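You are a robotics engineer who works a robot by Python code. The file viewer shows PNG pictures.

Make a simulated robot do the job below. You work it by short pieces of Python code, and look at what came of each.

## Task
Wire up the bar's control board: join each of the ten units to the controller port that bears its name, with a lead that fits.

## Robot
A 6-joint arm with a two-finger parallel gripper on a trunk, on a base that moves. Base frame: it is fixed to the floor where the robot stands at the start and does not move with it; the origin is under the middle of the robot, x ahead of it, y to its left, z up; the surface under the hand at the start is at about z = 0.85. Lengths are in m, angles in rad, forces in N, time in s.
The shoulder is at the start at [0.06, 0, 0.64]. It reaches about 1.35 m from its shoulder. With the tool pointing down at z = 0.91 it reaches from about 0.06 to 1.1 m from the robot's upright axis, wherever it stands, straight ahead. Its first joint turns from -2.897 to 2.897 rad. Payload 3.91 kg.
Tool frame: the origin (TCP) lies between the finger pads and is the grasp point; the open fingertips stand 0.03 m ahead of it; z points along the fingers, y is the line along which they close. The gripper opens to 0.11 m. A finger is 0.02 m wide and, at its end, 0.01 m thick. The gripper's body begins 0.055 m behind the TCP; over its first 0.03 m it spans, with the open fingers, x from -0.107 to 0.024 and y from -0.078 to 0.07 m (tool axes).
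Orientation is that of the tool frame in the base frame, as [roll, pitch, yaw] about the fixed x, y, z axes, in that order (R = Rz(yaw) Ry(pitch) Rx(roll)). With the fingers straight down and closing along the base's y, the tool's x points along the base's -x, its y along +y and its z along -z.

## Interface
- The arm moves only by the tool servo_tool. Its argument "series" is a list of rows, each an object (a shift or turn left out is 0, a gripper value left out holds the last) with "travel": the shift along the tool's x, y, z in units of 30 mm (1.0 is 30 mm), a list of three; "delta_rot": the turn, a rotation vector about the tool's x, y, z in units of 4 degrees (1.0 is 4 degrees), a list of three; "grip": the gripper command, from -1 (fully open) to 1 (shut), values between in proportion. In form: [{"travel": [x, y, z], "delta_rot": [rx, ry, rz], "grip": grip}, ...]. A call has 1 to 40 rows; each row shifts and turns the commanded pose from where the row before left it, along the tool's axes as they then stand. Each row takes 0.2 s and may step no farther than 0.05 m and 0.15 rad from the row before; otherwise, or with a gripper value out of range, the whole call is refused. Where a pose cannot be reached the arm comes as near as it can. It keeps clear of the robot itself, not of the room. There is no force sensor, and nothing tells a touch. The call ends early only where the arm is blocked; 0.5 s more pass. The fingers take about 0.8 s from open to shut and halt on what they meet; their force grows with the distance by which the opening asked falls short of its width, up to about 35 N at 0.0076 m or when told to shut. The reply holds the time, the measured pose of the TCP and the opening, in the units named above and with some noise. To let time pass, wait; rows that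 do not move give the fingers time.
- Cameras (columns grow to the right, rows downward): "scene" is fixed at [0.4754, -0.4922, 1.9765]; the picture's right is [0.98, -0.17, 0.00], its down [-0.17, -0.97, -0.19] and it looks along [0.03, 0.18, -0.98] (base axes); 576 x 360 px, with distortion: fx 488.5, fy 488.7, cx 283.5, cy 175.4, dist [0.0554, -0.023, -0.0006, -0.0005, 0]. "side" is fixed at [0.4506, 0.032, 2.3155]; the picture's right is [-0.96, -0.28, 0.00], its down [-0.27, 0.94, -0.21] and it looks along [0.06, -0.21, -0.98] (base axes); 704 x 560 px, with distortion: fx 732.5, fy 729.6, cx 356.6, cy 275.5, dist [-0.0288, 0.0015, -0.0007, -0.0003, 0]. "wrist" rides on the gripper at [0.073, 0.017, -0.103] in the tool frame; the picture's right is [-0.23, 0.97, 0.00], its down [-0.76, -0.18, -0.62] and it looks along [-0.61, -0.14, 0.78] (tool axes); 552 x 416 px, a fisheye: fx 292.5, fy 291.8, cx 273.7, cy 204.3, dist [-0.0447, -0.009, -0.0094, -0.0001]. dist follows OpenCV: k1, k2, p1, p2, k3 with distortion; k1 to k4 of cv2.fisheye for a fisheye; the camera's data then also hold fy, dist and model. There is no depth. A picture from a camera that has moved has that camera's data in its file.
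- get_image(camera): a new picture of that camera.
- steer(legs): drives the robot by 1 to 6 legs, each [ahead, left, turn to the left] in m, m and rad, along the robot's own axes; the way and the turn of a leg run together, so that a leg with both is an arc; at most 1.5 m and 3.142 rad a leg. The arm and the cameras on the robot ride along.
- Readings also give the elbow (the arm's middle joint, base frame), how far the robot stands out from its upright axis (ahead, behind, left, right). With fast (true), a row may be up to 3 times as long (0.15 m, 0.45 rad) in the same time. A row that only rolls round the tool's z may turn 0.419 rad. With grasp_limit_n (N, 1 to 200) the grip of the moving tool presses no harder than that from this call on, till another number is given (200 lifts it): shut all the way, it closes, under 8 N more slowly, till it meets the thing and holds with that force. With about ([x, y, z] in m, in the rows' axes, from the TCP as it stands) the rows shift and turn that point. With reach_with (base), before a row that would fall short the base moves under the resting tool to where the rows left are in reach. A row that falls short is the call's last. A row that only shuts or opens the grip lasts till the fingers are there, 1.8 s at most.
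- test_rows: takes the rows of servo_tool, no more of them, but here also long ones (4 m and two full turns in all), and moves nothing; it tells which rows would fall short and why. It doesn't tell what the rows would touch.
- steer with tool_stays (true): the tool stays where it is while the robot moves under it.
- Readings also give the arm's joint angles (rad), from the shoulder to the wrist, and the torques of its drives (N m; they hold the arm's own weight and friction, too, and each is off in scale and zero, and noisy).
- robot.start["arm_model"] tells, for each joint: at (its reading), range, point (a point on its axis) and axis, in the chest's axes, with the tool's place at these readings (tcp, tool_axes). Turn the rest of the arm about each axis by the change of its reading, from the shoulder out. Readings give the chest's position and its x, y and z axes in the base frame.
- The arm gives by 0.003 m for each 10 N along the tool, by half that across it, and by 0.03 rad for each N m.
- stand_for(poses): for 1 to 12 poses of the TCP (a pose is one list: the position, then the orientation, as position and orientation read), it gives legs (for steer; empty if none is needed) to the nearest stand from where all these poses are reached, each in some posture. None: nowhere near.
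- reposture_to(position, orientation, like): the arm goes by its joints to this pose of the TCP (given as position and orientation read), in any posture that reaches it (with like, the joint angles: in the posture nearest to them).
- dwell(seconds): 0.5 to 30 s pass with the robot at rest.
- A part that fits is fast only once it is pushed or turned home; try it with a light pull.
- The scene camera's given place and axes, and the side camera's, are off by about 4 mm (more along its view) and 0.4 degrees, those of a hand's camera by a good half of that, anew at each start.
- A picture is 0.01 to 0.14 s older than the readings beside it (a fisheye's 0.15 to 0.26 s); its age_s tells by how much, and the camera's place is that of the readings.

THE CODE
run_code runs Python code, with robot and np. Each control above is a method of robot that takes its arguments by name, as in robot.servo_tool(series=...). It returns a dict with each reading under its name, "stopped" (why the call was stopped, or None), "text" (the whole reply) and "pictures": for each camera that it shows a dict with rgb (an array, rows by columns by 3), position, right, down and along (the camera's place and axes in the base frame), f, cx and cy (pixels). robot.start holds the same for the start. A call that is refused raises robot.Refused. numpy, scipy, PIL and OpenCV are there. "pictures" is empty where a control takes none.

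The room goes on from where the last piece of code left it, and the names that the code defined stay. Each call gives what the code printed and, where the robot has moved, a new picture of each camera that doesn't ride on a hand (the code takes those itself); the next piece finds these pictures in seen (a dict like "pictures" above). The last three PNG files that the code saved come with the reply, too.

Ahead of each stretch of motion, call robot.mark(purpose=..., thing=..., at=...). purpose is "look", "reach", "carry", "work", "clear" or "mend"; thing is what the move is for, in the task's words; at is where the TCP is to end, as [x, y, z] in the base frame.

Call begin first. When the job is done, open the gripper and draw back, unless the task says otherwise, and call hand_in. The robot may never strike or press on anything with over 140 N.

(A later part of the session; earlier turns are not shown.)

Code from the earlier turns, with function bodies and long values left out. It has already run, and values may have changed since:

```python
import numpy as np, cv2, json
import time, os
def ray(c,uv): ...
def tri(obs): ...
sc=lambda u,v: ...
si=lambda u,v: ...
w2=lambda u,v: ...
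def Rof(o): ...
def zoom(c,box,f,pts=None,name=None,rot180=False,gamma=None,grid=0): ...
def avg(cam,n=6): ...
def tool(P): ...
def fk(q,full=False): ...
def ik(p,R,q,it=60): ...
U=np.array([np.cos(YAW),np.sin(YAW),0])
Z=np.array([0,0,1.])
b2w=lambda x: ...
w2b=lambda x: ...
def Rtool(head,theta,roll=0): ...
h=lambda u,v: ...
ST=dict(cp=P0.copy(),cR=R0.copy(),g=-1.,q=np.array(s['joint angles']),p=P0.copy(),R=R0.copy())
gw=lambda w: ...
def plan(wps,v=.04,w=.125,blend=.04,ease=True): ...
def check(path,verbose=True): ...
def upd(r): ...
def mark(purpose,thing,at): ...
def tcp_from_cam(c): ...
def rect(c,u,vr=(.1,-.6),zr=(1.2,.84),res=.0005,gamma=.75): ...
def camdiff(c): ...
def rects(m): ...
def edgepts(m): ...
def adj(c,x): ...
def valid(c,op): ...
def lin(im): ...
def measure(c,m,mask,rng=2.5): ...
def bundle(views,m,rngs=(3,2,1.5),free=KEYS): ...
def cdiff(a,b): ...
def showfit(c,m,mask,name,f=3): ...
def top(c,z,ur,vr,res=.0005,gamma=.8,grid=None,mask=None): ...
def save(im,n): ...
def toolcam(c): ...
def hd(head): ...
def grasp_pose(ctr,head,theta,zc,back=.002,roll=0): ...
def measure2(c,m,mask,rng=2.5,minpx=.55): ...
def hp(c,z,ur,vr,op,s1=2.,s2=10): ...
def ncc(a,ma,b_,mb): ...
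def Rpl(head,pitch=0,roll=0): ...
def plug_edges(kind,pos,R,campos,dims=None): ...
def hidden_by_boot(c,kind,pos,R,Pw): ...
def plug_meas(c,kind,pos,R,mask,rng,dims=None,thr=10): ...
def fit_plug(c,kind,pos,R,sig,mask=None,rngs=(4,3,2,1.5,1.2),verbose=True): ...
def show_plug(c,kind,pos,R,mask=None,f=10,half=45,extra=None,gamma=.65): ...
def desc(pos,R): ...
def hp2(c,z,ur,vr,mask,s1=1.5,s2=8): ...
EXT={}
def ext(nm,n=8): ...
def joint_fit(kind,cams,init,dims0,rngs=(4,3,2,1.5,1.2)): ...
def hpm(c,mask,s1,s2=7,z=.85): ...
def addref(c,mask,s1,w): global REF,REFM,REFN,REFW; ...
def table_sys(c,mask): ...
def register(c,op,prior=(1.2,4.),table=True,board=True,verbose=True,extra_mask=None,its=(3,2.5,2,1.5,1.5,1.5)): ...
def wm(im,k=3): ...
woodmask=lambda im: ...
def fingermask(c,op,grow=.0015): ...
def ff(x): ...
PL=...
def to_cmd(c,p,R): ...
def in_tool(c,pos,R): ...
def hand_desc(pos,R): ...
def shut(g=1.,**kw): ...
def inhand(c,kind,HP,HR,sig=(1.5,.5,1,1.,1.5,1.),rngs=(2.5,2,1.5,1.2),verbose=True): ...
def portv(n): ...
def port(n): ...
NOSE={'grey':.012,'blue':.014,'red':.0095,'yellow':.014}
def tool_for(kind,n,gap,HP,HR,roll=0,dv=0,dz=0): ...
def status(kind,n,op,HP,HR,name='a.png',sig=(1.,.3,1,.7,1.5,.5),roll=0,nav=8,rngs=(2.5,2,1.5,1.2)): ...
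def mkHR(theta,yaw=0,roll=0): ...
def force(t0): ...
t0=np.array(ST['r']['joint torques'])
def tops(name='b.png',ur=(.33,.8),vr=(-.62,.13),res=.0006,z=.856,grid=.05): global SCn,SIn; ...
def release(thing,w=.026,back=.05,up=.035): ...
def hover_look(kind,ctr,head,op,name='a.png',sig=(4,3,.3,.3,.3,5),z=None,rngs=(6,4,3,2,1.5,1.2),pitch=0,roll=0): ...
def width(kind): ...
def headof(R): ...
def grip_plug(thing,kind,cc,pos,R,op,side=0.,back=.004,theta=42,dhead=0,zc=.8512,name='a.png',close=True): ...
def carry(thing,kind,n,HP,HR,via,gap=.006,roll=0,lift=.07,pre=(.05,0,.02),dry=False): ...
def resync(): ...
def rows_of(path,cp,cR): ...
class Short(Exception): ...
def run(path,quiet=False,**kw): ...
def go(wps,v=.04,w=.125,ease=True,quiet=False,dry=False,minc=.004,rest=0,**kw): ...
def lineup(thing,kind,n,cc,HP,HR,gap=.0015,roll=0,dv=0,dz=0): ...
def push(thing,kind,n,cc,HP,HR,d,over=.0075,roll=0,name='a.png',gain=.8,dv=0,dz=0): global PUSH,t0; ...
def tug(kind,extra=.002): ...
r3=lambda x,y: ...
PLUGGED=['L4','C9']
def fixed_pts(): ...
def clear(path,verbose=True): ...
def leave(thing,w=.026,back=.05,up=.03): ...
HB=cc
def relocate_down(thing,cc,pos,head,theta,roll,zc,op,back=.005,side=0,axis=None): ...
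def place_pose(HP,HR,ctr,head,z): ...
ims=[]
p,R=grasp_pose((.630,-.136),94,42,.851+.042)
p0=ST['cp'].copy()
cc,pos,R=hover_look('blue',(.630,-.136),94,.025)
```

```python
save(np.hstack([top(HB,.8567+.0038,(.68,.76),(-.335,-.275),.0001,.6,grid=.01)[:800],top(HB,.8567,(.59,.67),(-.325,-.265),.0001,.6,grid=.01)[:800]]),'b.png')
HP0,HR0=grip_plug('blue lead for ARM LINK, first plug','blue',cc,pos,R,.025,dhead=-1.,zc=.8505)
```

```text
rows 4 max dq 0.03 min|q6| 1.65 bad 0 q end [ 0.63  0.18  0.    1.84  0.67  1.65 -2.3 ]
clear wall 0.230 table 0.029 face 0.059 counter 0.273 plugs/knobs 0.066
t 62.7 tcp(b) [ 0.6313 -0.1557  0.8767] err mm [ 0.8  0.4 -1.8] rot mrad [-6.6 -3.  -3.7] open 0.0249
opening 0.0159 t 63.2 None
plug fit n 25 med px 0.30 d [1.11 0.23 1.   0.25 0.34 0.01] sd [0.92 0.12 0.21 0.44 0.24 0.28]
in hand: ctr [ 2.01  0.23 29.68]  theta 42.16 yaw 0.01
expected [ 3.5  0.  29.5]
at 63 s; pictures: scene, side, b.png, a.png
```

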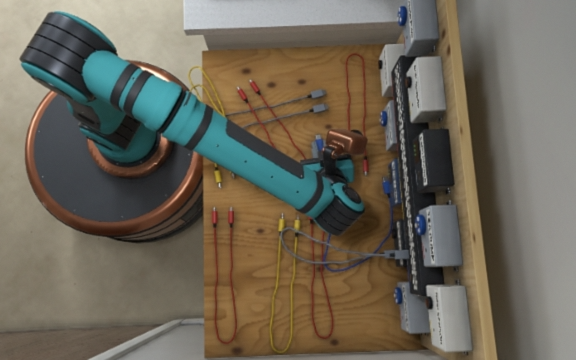

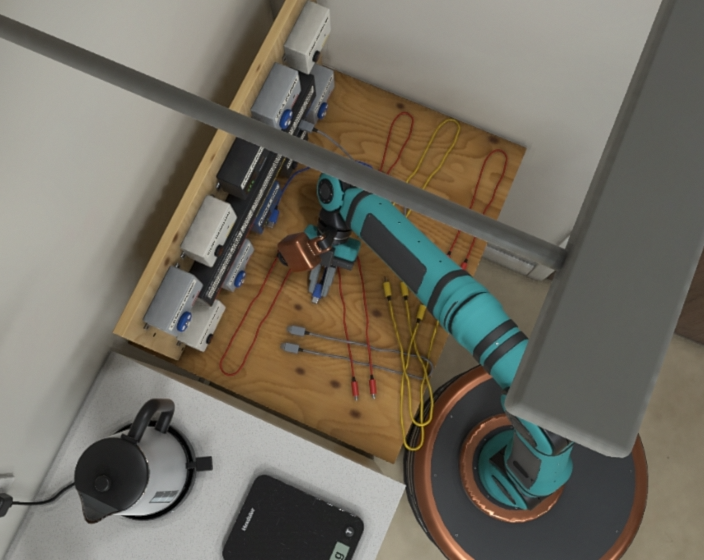

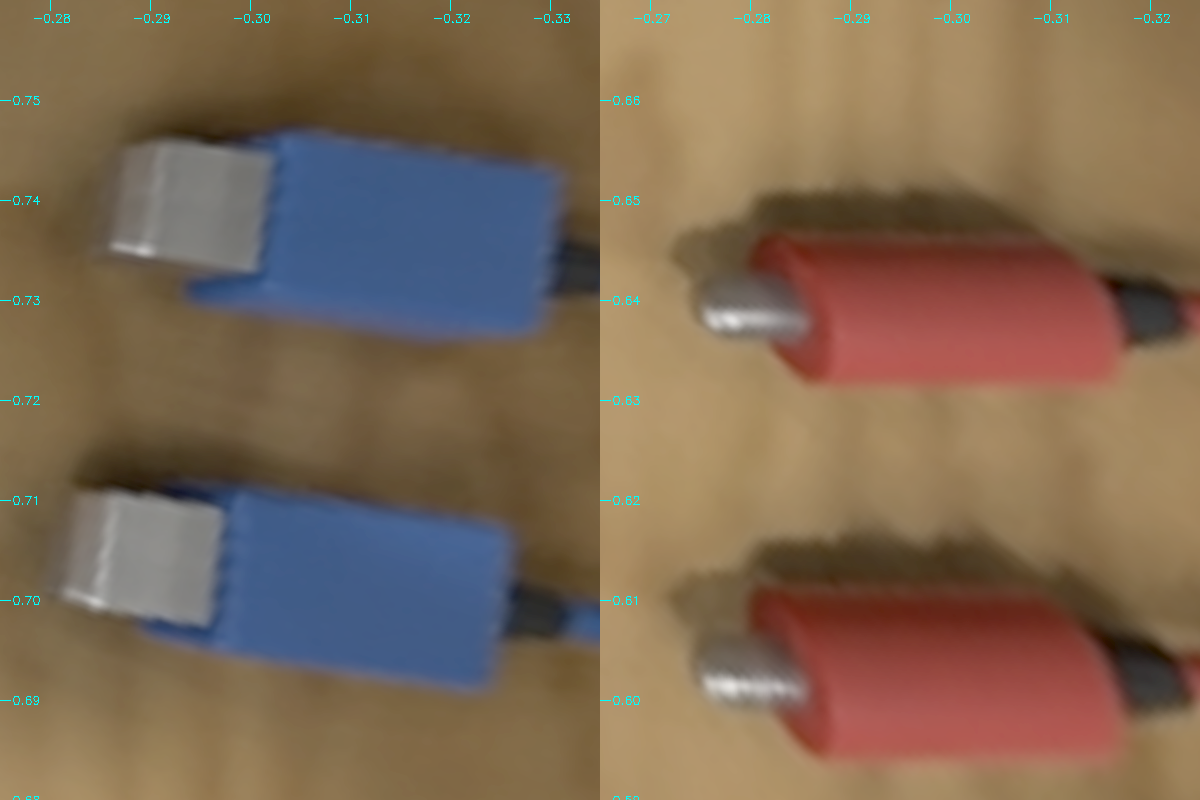

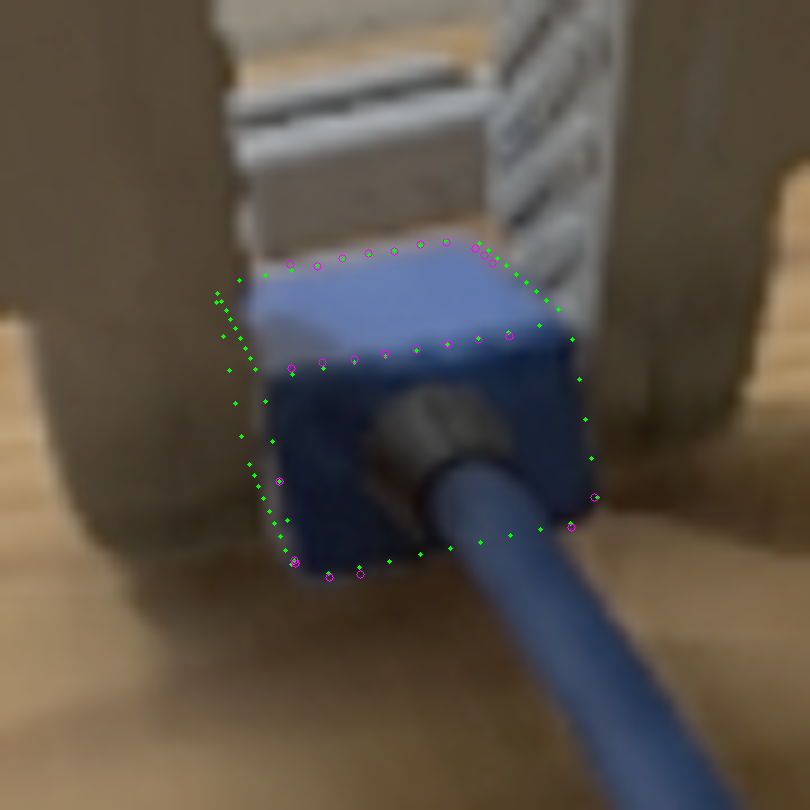

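```python
PL['blue']=dict(box=(.028,.0164,.0115)); NOSE['blue']=.012
pd=b2w([.48,-.07,1.18])
mark('mend','blue lead, to draw its second plug out from under the unit',pd)
go([(ST['cp']+Z*.05,Rtool(88,42),None),(b2w([.57,-.11,1.05]),Rtool(65,42),None),(pd,Rtool(45,42),None)],v=.032,rest=1)
tops(ur=(.45,.82),vr=(-.5,0),res=.0005,grid=.02,z=.859)
```

```text
rows 14 max dq 0.09 min|q6| 1.47 bad 0 q end [ 0.67 -0.38  0.    1.83  0.81  1.47 -1.32]
clear wall 0.230 table 0.031 face 0.060 counter 0.229 plugs/knobs 0.067
t 67.0 tcp(b) [ 0.4801 -0.0665  1.178 ] err mm [ 0.1  3.5 -2. ] rot mrad [-6.  -5.   1.5] open 0.0159
at 67 s; pictures: scene, side, b.png
```

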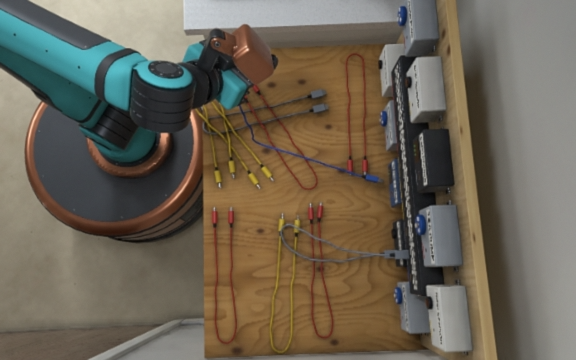

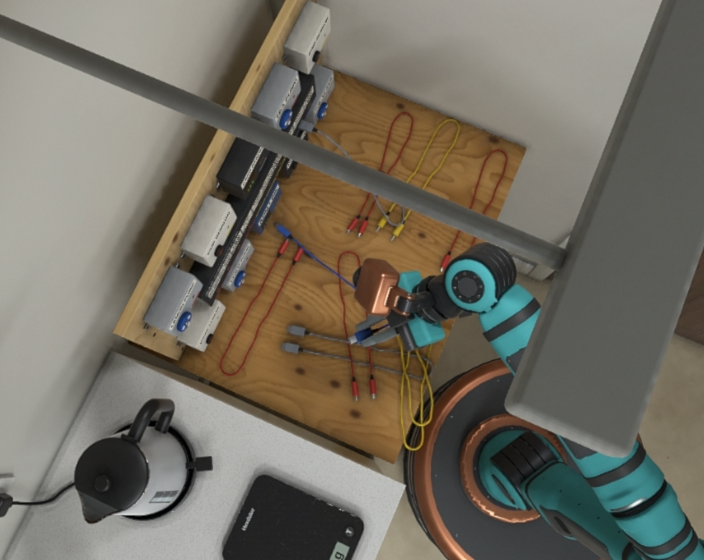

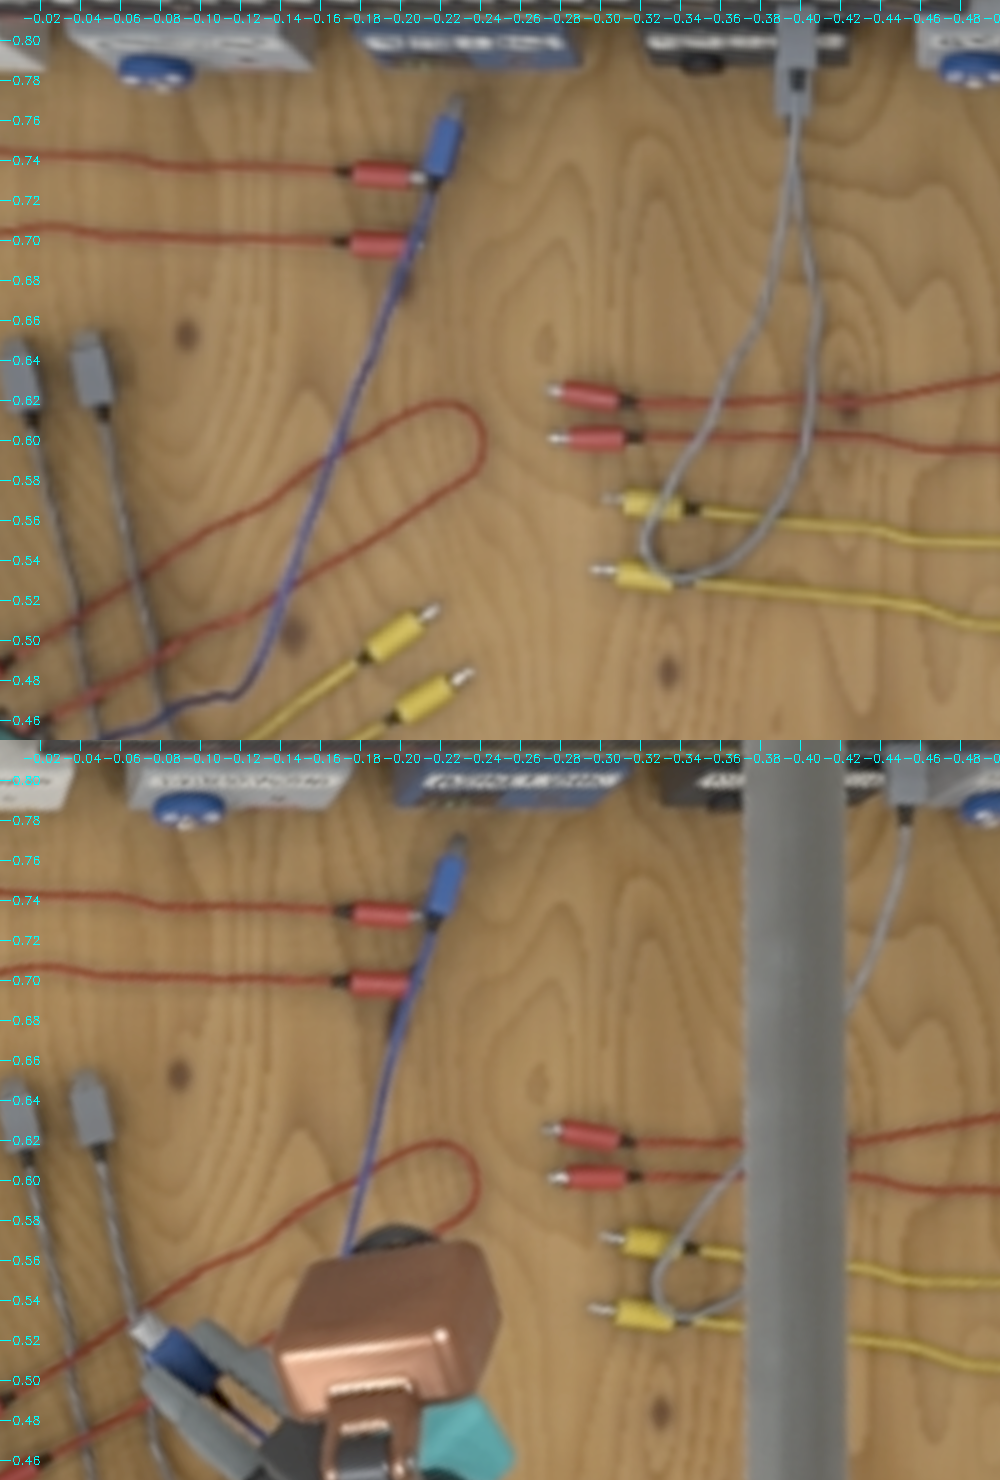

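```python
pd=b2w([.40,-.35,1.175])
mark('mend','blue lead, to draw its second plug into the free lane',pd)
go([(b2w([.45,-.2,1.175]),Rtool(35,42),None),(b2w([.44,-.32,1.175]),Rtool(20,42),None),(pd,Rtool(12,42),None,.02)],v=.032,rest=1)
tops(ur=(.4,.82),vr=(-.55,-.05),res=.0005,grid=.02,z=.859)
```

```text
rows 14 max dq 0.07 min|q6| 1.44 bad 0 q end [ 1.25 -0.26  0.    1.76  0.81  1.44 -1.35]
clear wall 0.156 table 0.326 face 0.244 counter 0.272 plugs/knobs 0.279
t 70.7 tcp(b) [ 0.3973 -0.3481  1.1745] err mm [-2.7  1.9 -0.5] rot mrad [-3.8 -3.1  0.1] open 0.0159
at 73 s; pictures: scene, side, b.png
```

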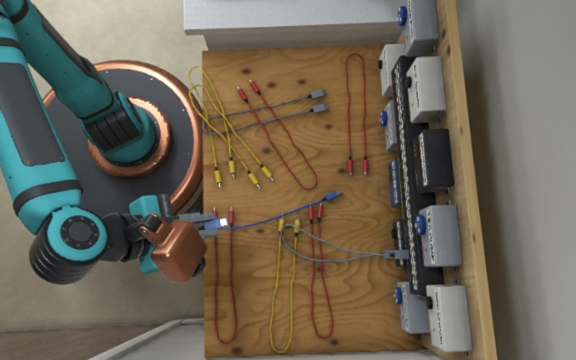

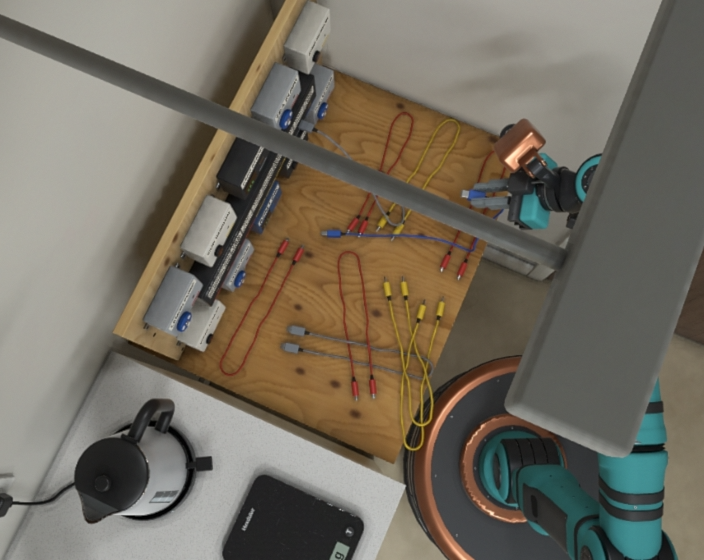

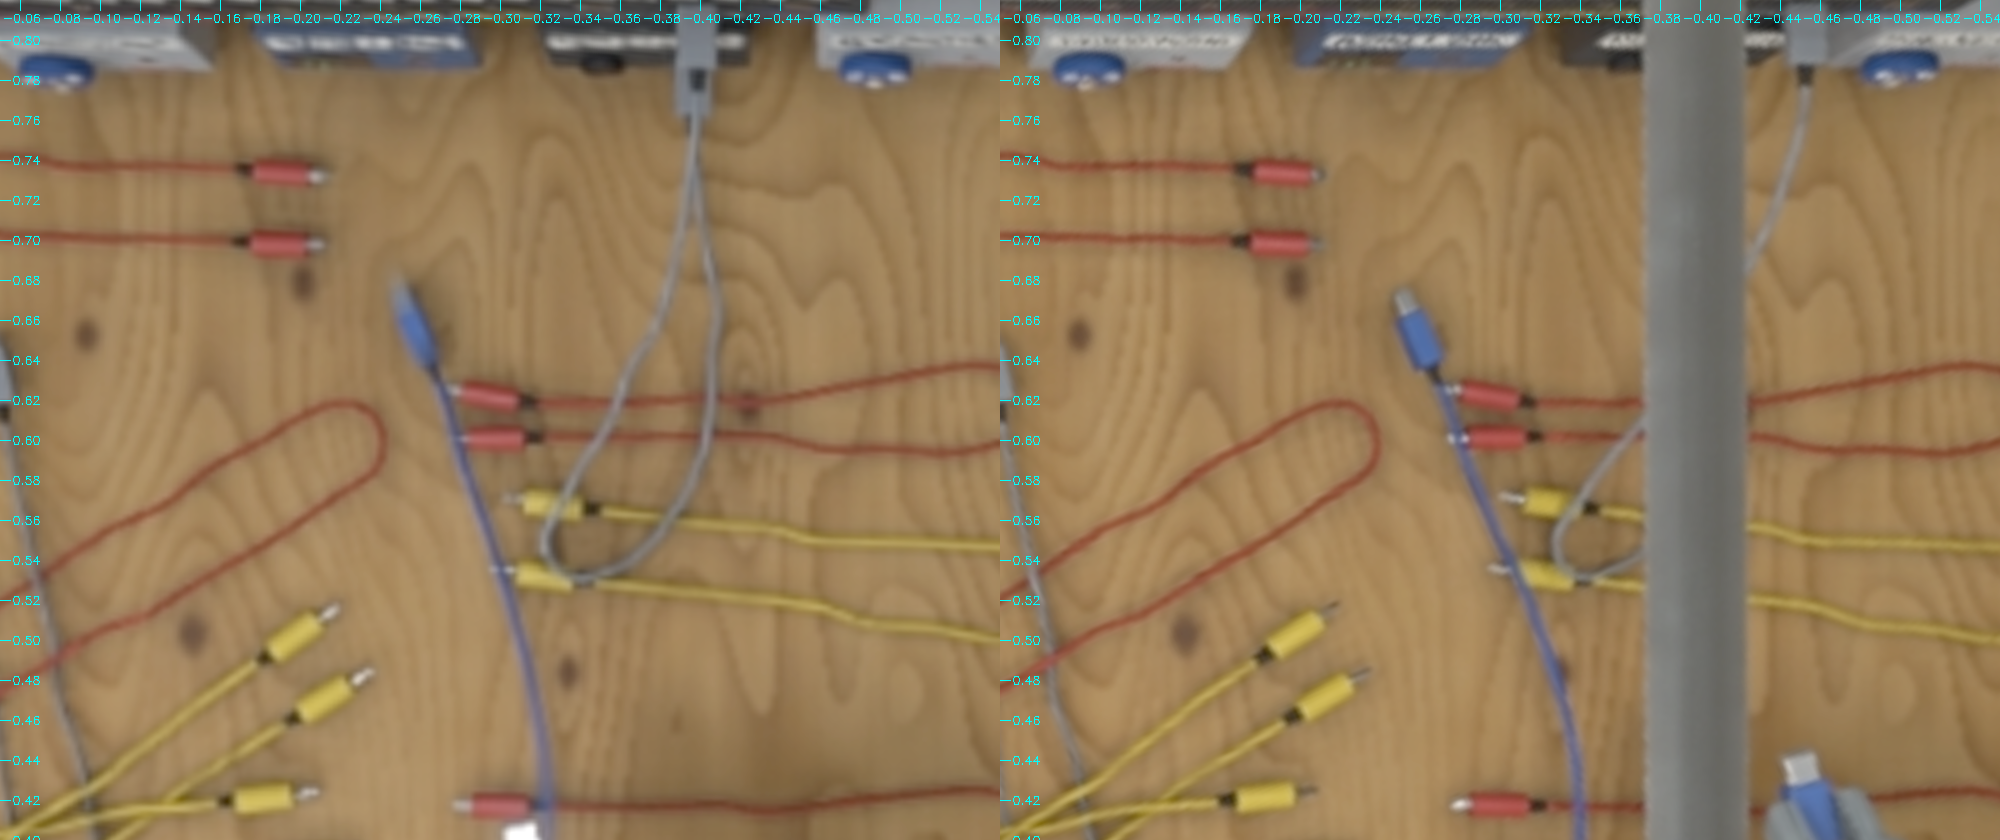

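```python
BIAS=np.array([-.0015,.002,-.0008])
def carry(thing,kind,n,HP,HR,via,gap=.007,roll=0,pre=(.05,0,.02),dry=False,v=.04):
    p1,R1=tool_for(kind,n,gap,HP,HR,roll); p1=p1-b2w(BIAS)
    if not dry: mark('carry',thing,p1)
    return go(via+[(p1+b2w([-pre[0],pre[1],pre[2]]),R1,None),(p1-U*.018,R1,None,.025),(p1,R1,None,.012)],rest=2,dry=dry,v=v)
carry('blue lead plug to the ARM LINK port','blue','C10',HP0,HR0,[(b2w([.45,-.46,1.05]),Rtool(5,42),None),(b2w([.55,-.48,.94]),Rtool(0,42),None),(b2w([.62,-.475,.95]),Rtool(0,42),None)],pre=(.05,-.012,-.003),v=.032)
cc,HP,HR,d=status('blue','C10',.016,HP0,HR0,sig=(.5,.2,.7,.4,.7,.3))
tops(ur=(.4,.82),vr=(-.55,-.05),res=.0005,grid=.02,z=.859)
```

```text
rows 22 max dq 0.07 min|q6| 0.82 bad 0 q end [ 0.86  0.17  0.    1.6   0.73  0.82 -1.08]
clear wall 0.036 table 0.095 face 0.040 counter 0.435 plugs/knobs 0.031
t 77.0 tcp(b) [ 0.7279 -0.4467  1.0185] err mm [-1.9  0.5  1.3] rot mrad [-5.4 -2.  -4.3] open 0.0158
reg edges 417 med 0.063  dp [-1.19 -0.37 -1.55] dr [ 1.3  1.1 -0.6] sd [0.07 0.1  0.11 0.24 0.61 0.46]
plug fit n 20 med px 0.20 d [ 0.22  0.26 -0.14  0.04 -0.07  0.11] sd [0.45 0.11 0.13 0.38 0.31 0.27]
in hand: ctr [ 1.96  0.49 29.93]  theta 42.22 yaw 0.12
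tip - port mm [-7.51 -1.57  0.23] | uvz [ 0.7485 -0.4466  0.9951] head -0.0 pitch 0.3 roll -0.3
cam-implied - cmd [-2.32  0.33 -0.66] [-5.2 -4.2 -2. ] cam in measured tool [ 0.0748  0.0165 -0.1018]
at 77 s; pictures: scene, side, a.png, b.png
```

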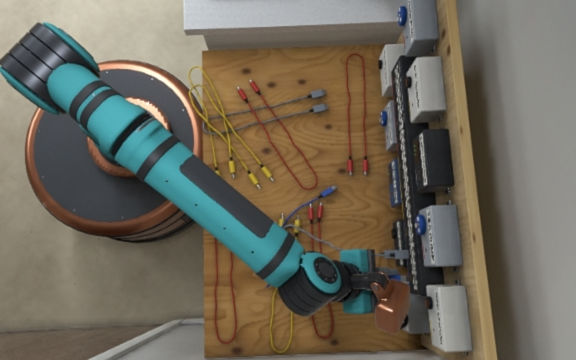

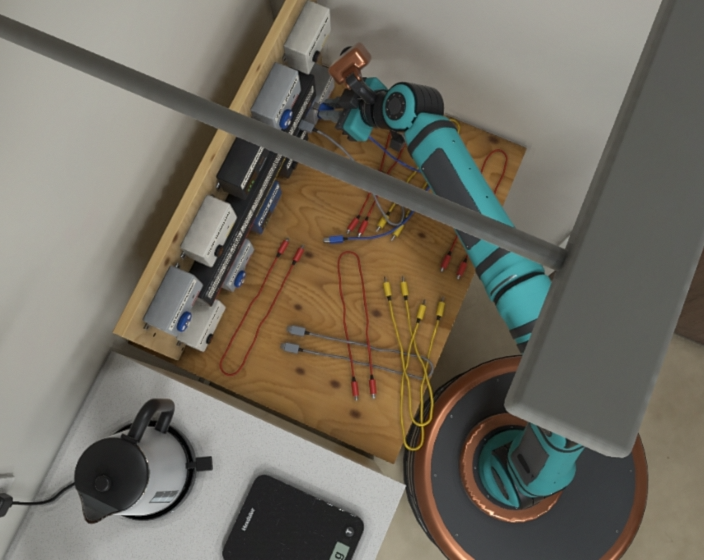

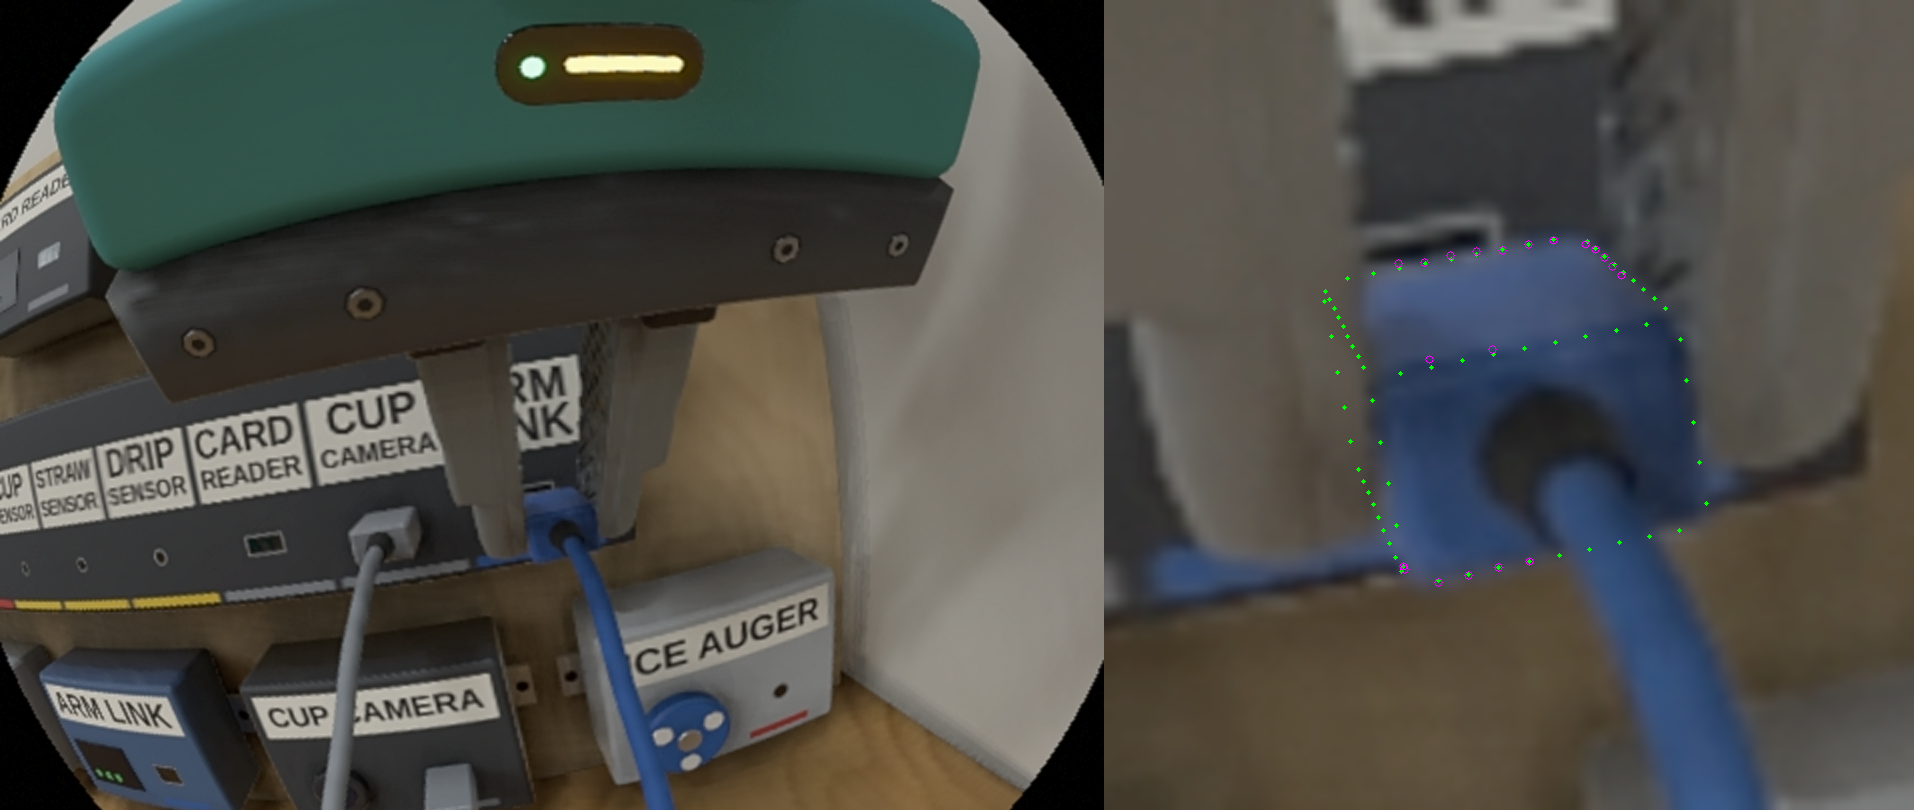

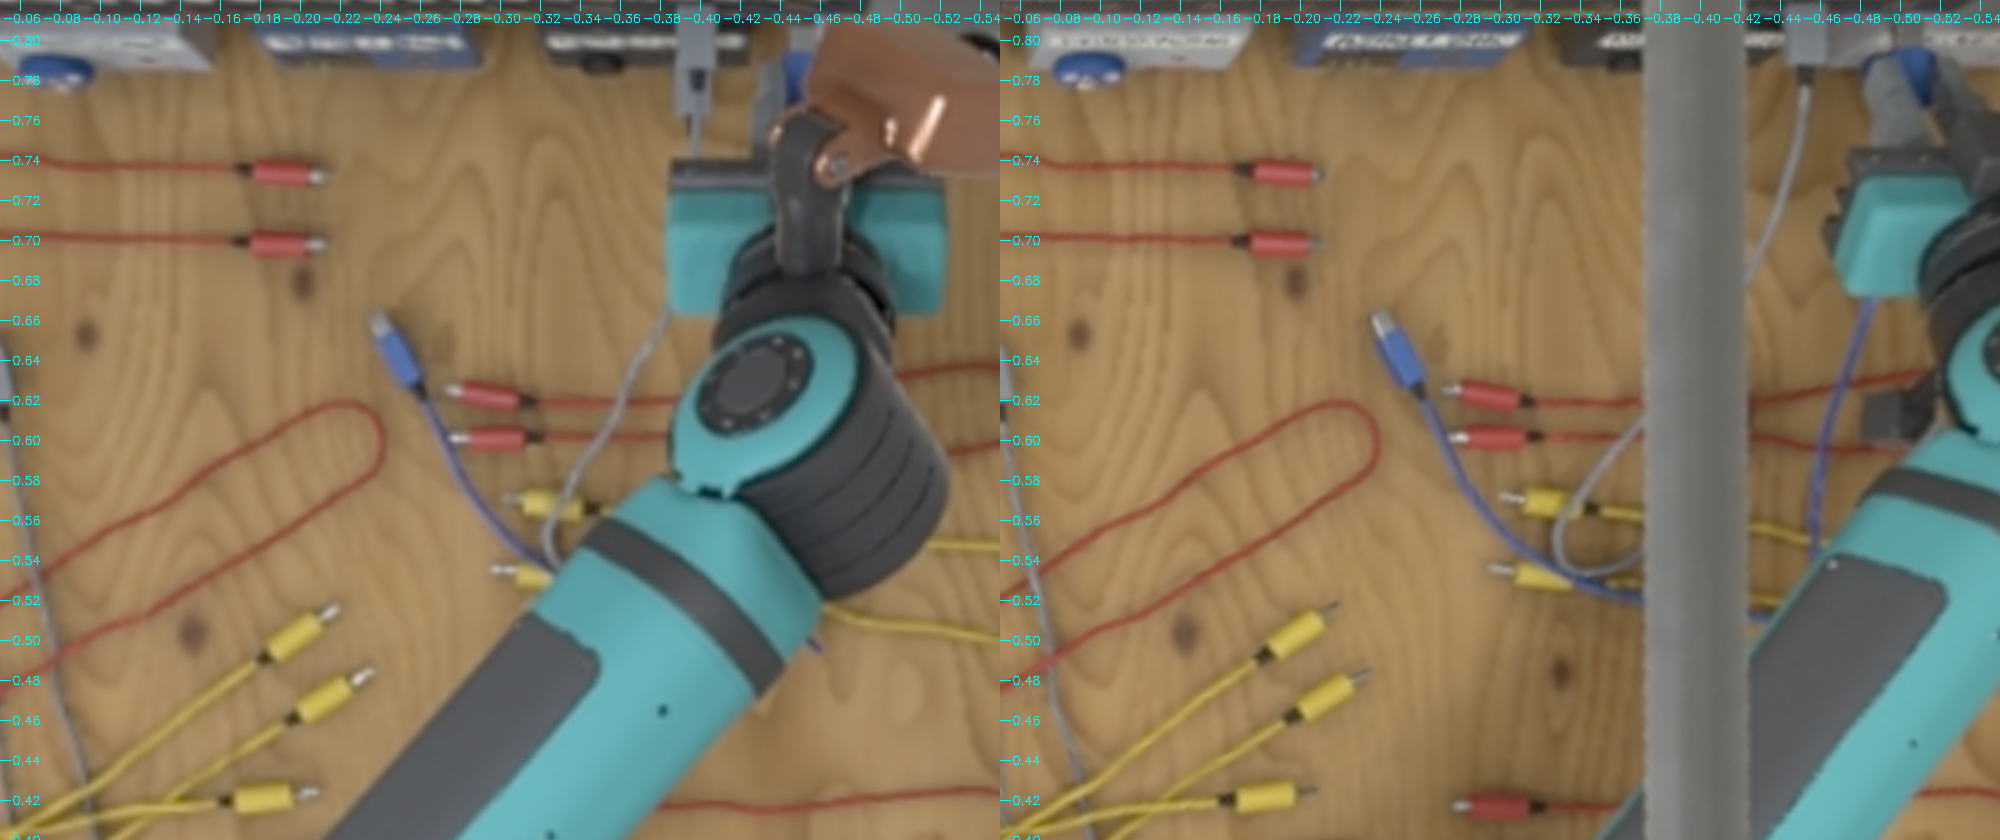

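```python
def push(thing,kind,n,cc,HP,HR,d,over=.007,roll=0,name='a.png',gain=.9,dv=0,dz=0,gap=.0035):
    "from the measured pose: line up at the mouth and push home in one go"
    global t0,PUSH
    t0=np.array(ST['r']['joint torques']); gap=min(gap,-d[0]*1e-3)
    p1,R1=tool_for(kind,n,gap,HP,HR,roll,dv,dz); pc,Rc=to_cmd(cc,p1,R1)
    dl=pc-ST['cp']; dl-=U*(dl@U); pc=pc-dl*(1-gain)
    pe=pc+U*(gap+NOSE[kind]+over); mark('work',thing,pe-U*over)
    off=(tcp_from_cam(cc)[0]-ST['cp'])@U
    go([(pc,Rc,None,.003),(pc+U*gap,Rc,None,.003),(pe,Rc,None,.005)],rest=1,minc=-.003,quiet=True)
    c2,HP2,HR2,d2=status(kind,n,width(kind),HP,HR,name=name,sig=(.4,.2,.7,.4,.7,.3))
    lag=off-(tcp_from_cam(c2)[0]-ST['cp'])@U; PUSH=dict(lag=lag,u=tcp_from_cam(c2)[0]@U,off=off)
    print('body front to face mm %.1f  lag mm %.1f'%(NOSE[kind]*1e3-d2[0],lag*1e3),'force',force(t0)[0])
    return c2,HP2,HR2,d2
c2,HP2,HR2,d2=push('blue lead plug into the ARM LINK port','blue','C10',cc,HP,HR,d)
```

```text
reg edges 374 med 0.060  dp [-1.21  0.34 -2.1 ] dr [-0.  -3.2 -0.3] sd [0.07 0.08 0.1  0.25 0.59 0.43]
plug fit n 18 med px 0.11 d [0.1  0.03 0.09 0.09 0.8  0.02] sd [0.37 0.1  0.11 0.38 0.29 0.27]
in hand: ctr [ 1.83  0.52 29.95]  theta 41.43 yaw 0.14
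tip - port mm [13.78  0.27 -0.51] | uvz [ 0.7698 -0.4448  0.9951] head -0.0 pitch -1.3 roll -0.0
cam-implied - cmd [-7.45  0.79 -0.46] [-7.6  4.8 -2.7] cam in measured tool [ 0.0745  0.0161 -0.1027]
body front to face mm -1.8  lag mm 5.1 force [15.6  0.8  2.8]
at 79 s; pictures: scene, side, a.png
```

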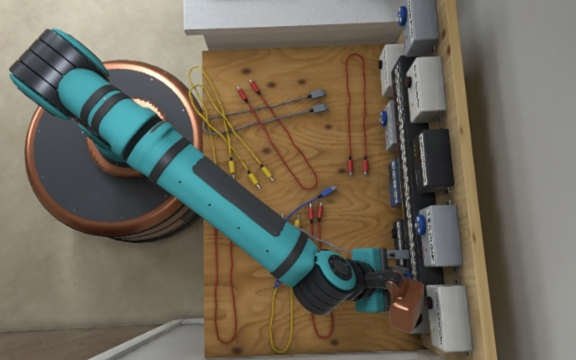

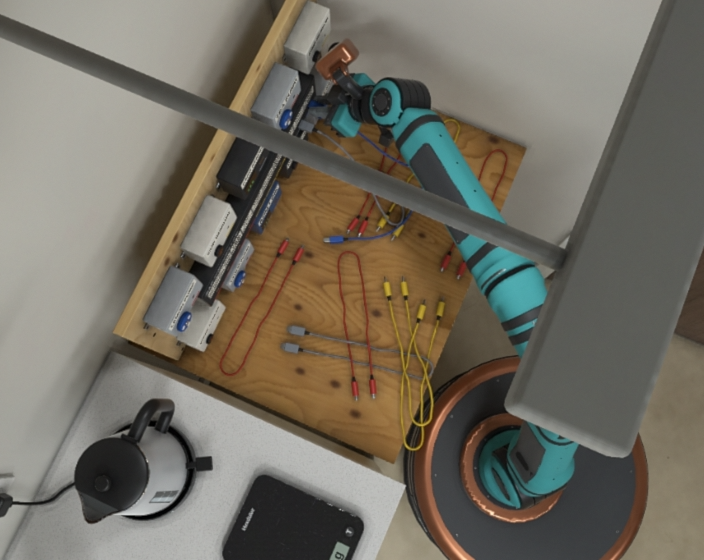

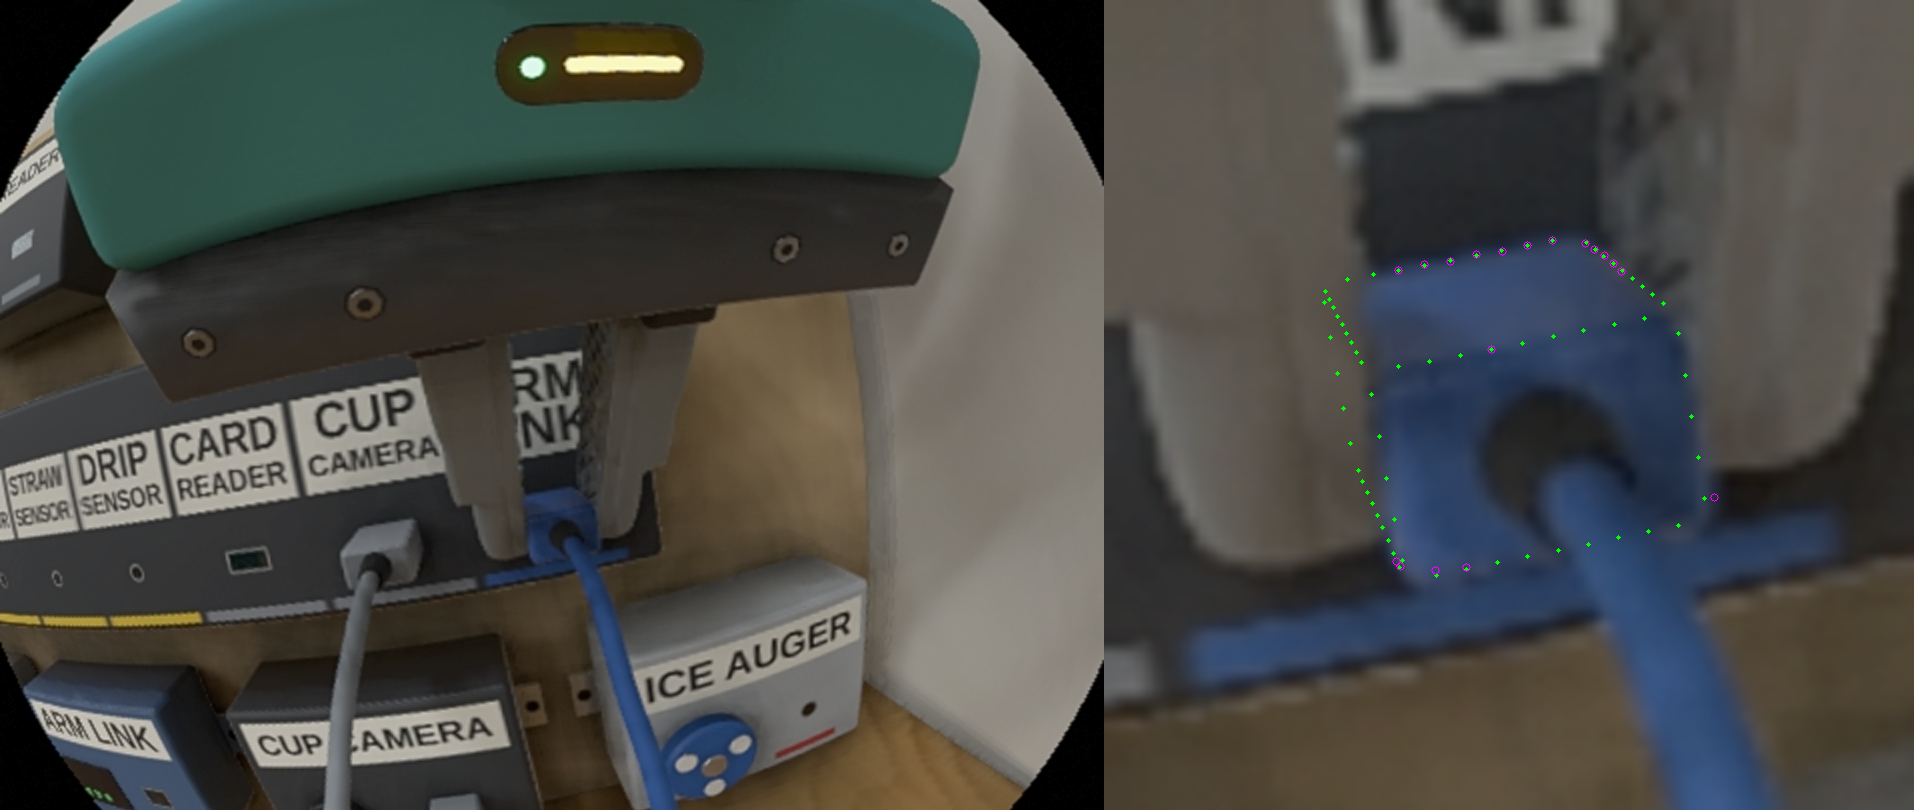

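```python
def more(kind,x=.0025):
    go([(ST['cp']+U*x,None,None,.003)],rest=1,quiet=True,minc=-.005)
    c=register(avg('wrist',6),width(kind),prior=(1.5,5),table=False,verbose=False); u=tcp_from_cam(c)[0]@U; adv=u-PUSH['u']
    PUSH['u']=u; PUSH['lag']=PUSH['off']-(u-ST['cp']@U); print('advanced mm %.1f lag %.1f'%(adv*1e3,PUSH['lag']*1e3),'force',force(t0)[0]); return adv
if more('blue')<.0008: tug('blue')
```

```text
advanced mm 0.2 lag 7.4 force [23.2  1.2  3.2]
light pull: hand came back 0.4 mm force [0.  3.2 0.1]
at 81 s; pictures: scene, side
```

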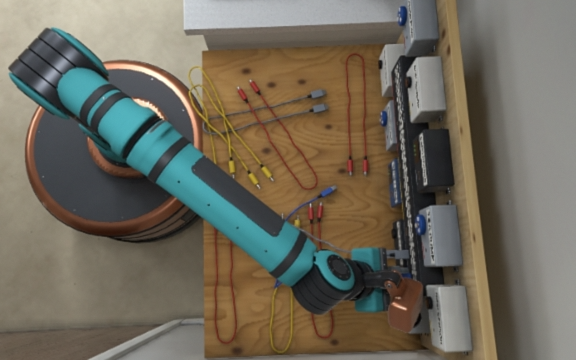

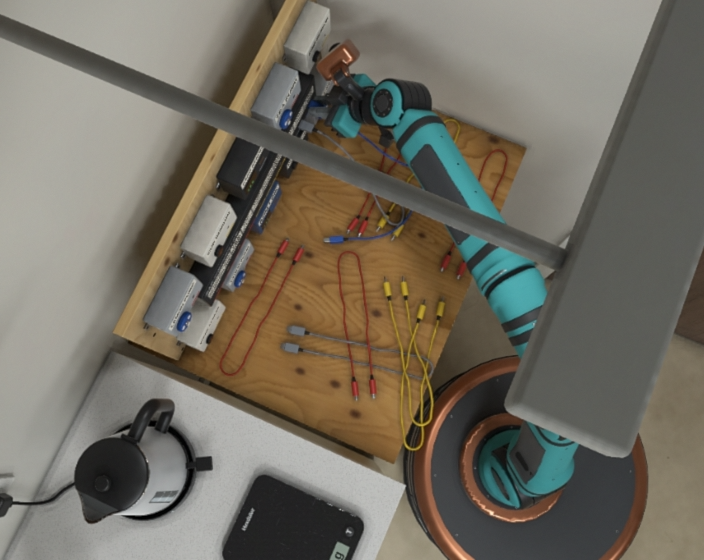

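```python
PLUGGED.append('C10')
leave('blue lead plug in the ARM LINK port',.028)
p,R=grasp_pose((.642,-.248),29,42,.851+.045)
mark('reach','blue lead for ARM LINK, second plug',p-Z*.045)
go([(b2w([.64,-.34,1.03]),Rtool(15,42),None),(p+Z*.025,R,None),(p,R,None,.025)],rest=2)
cc,pos,R=hover_look('blue',(.642,-.248),29,.028,roll=90,z=.8584,sig=(4,3,1,15,2,5))
tops(ur=(.4,.82),vr=(-.55,-.05),res=.0005,grid=.02,z=.859)
```

```text
opening 0.0279 t 82.1 None
rows 11 max dq 0.09 min|q6| 0.89 bad 0 q end [ 0.8  -0.03  0.    2.01  0.94  1.01 -1.63]
clear wall 0.071 table 0.074 face 0.070 counter 0.354 plugs/knobs 0.063
t 85.7 tcp(b) [ 0.6263 -0.2557  0.9238] err mm [-0.3  0.8  0.3] rot mrad [-7.3 -5.5 -1.8] open 0.0279
reg wood 12087 ncc 0.69  dp [ 0.06 -1.9  -0.86] dr [ 0.1 -2.9  2.7] sd [0.16 0.19 0.11 0.31 0.6  0.72]
cam-implied - cmd [ 0.01  0.32 -1.  ] [ -4.6 -11.2   3.4] cam in measured tool [ 0.0745  0.0157 -0.1017]
plug fit n 45 med px 0.08 d [-1.86 -0.79  0.78  0.22 -0.99  1.08] sd [1.45 0.71 0.19 0.5  0.33 0.45]
uvz [ 0.6408 -0.2496  0.8576] head 28.0 pitch 1.1 roll 90.2
at 86 s; pictures: scene, side, a.png, b.png
```

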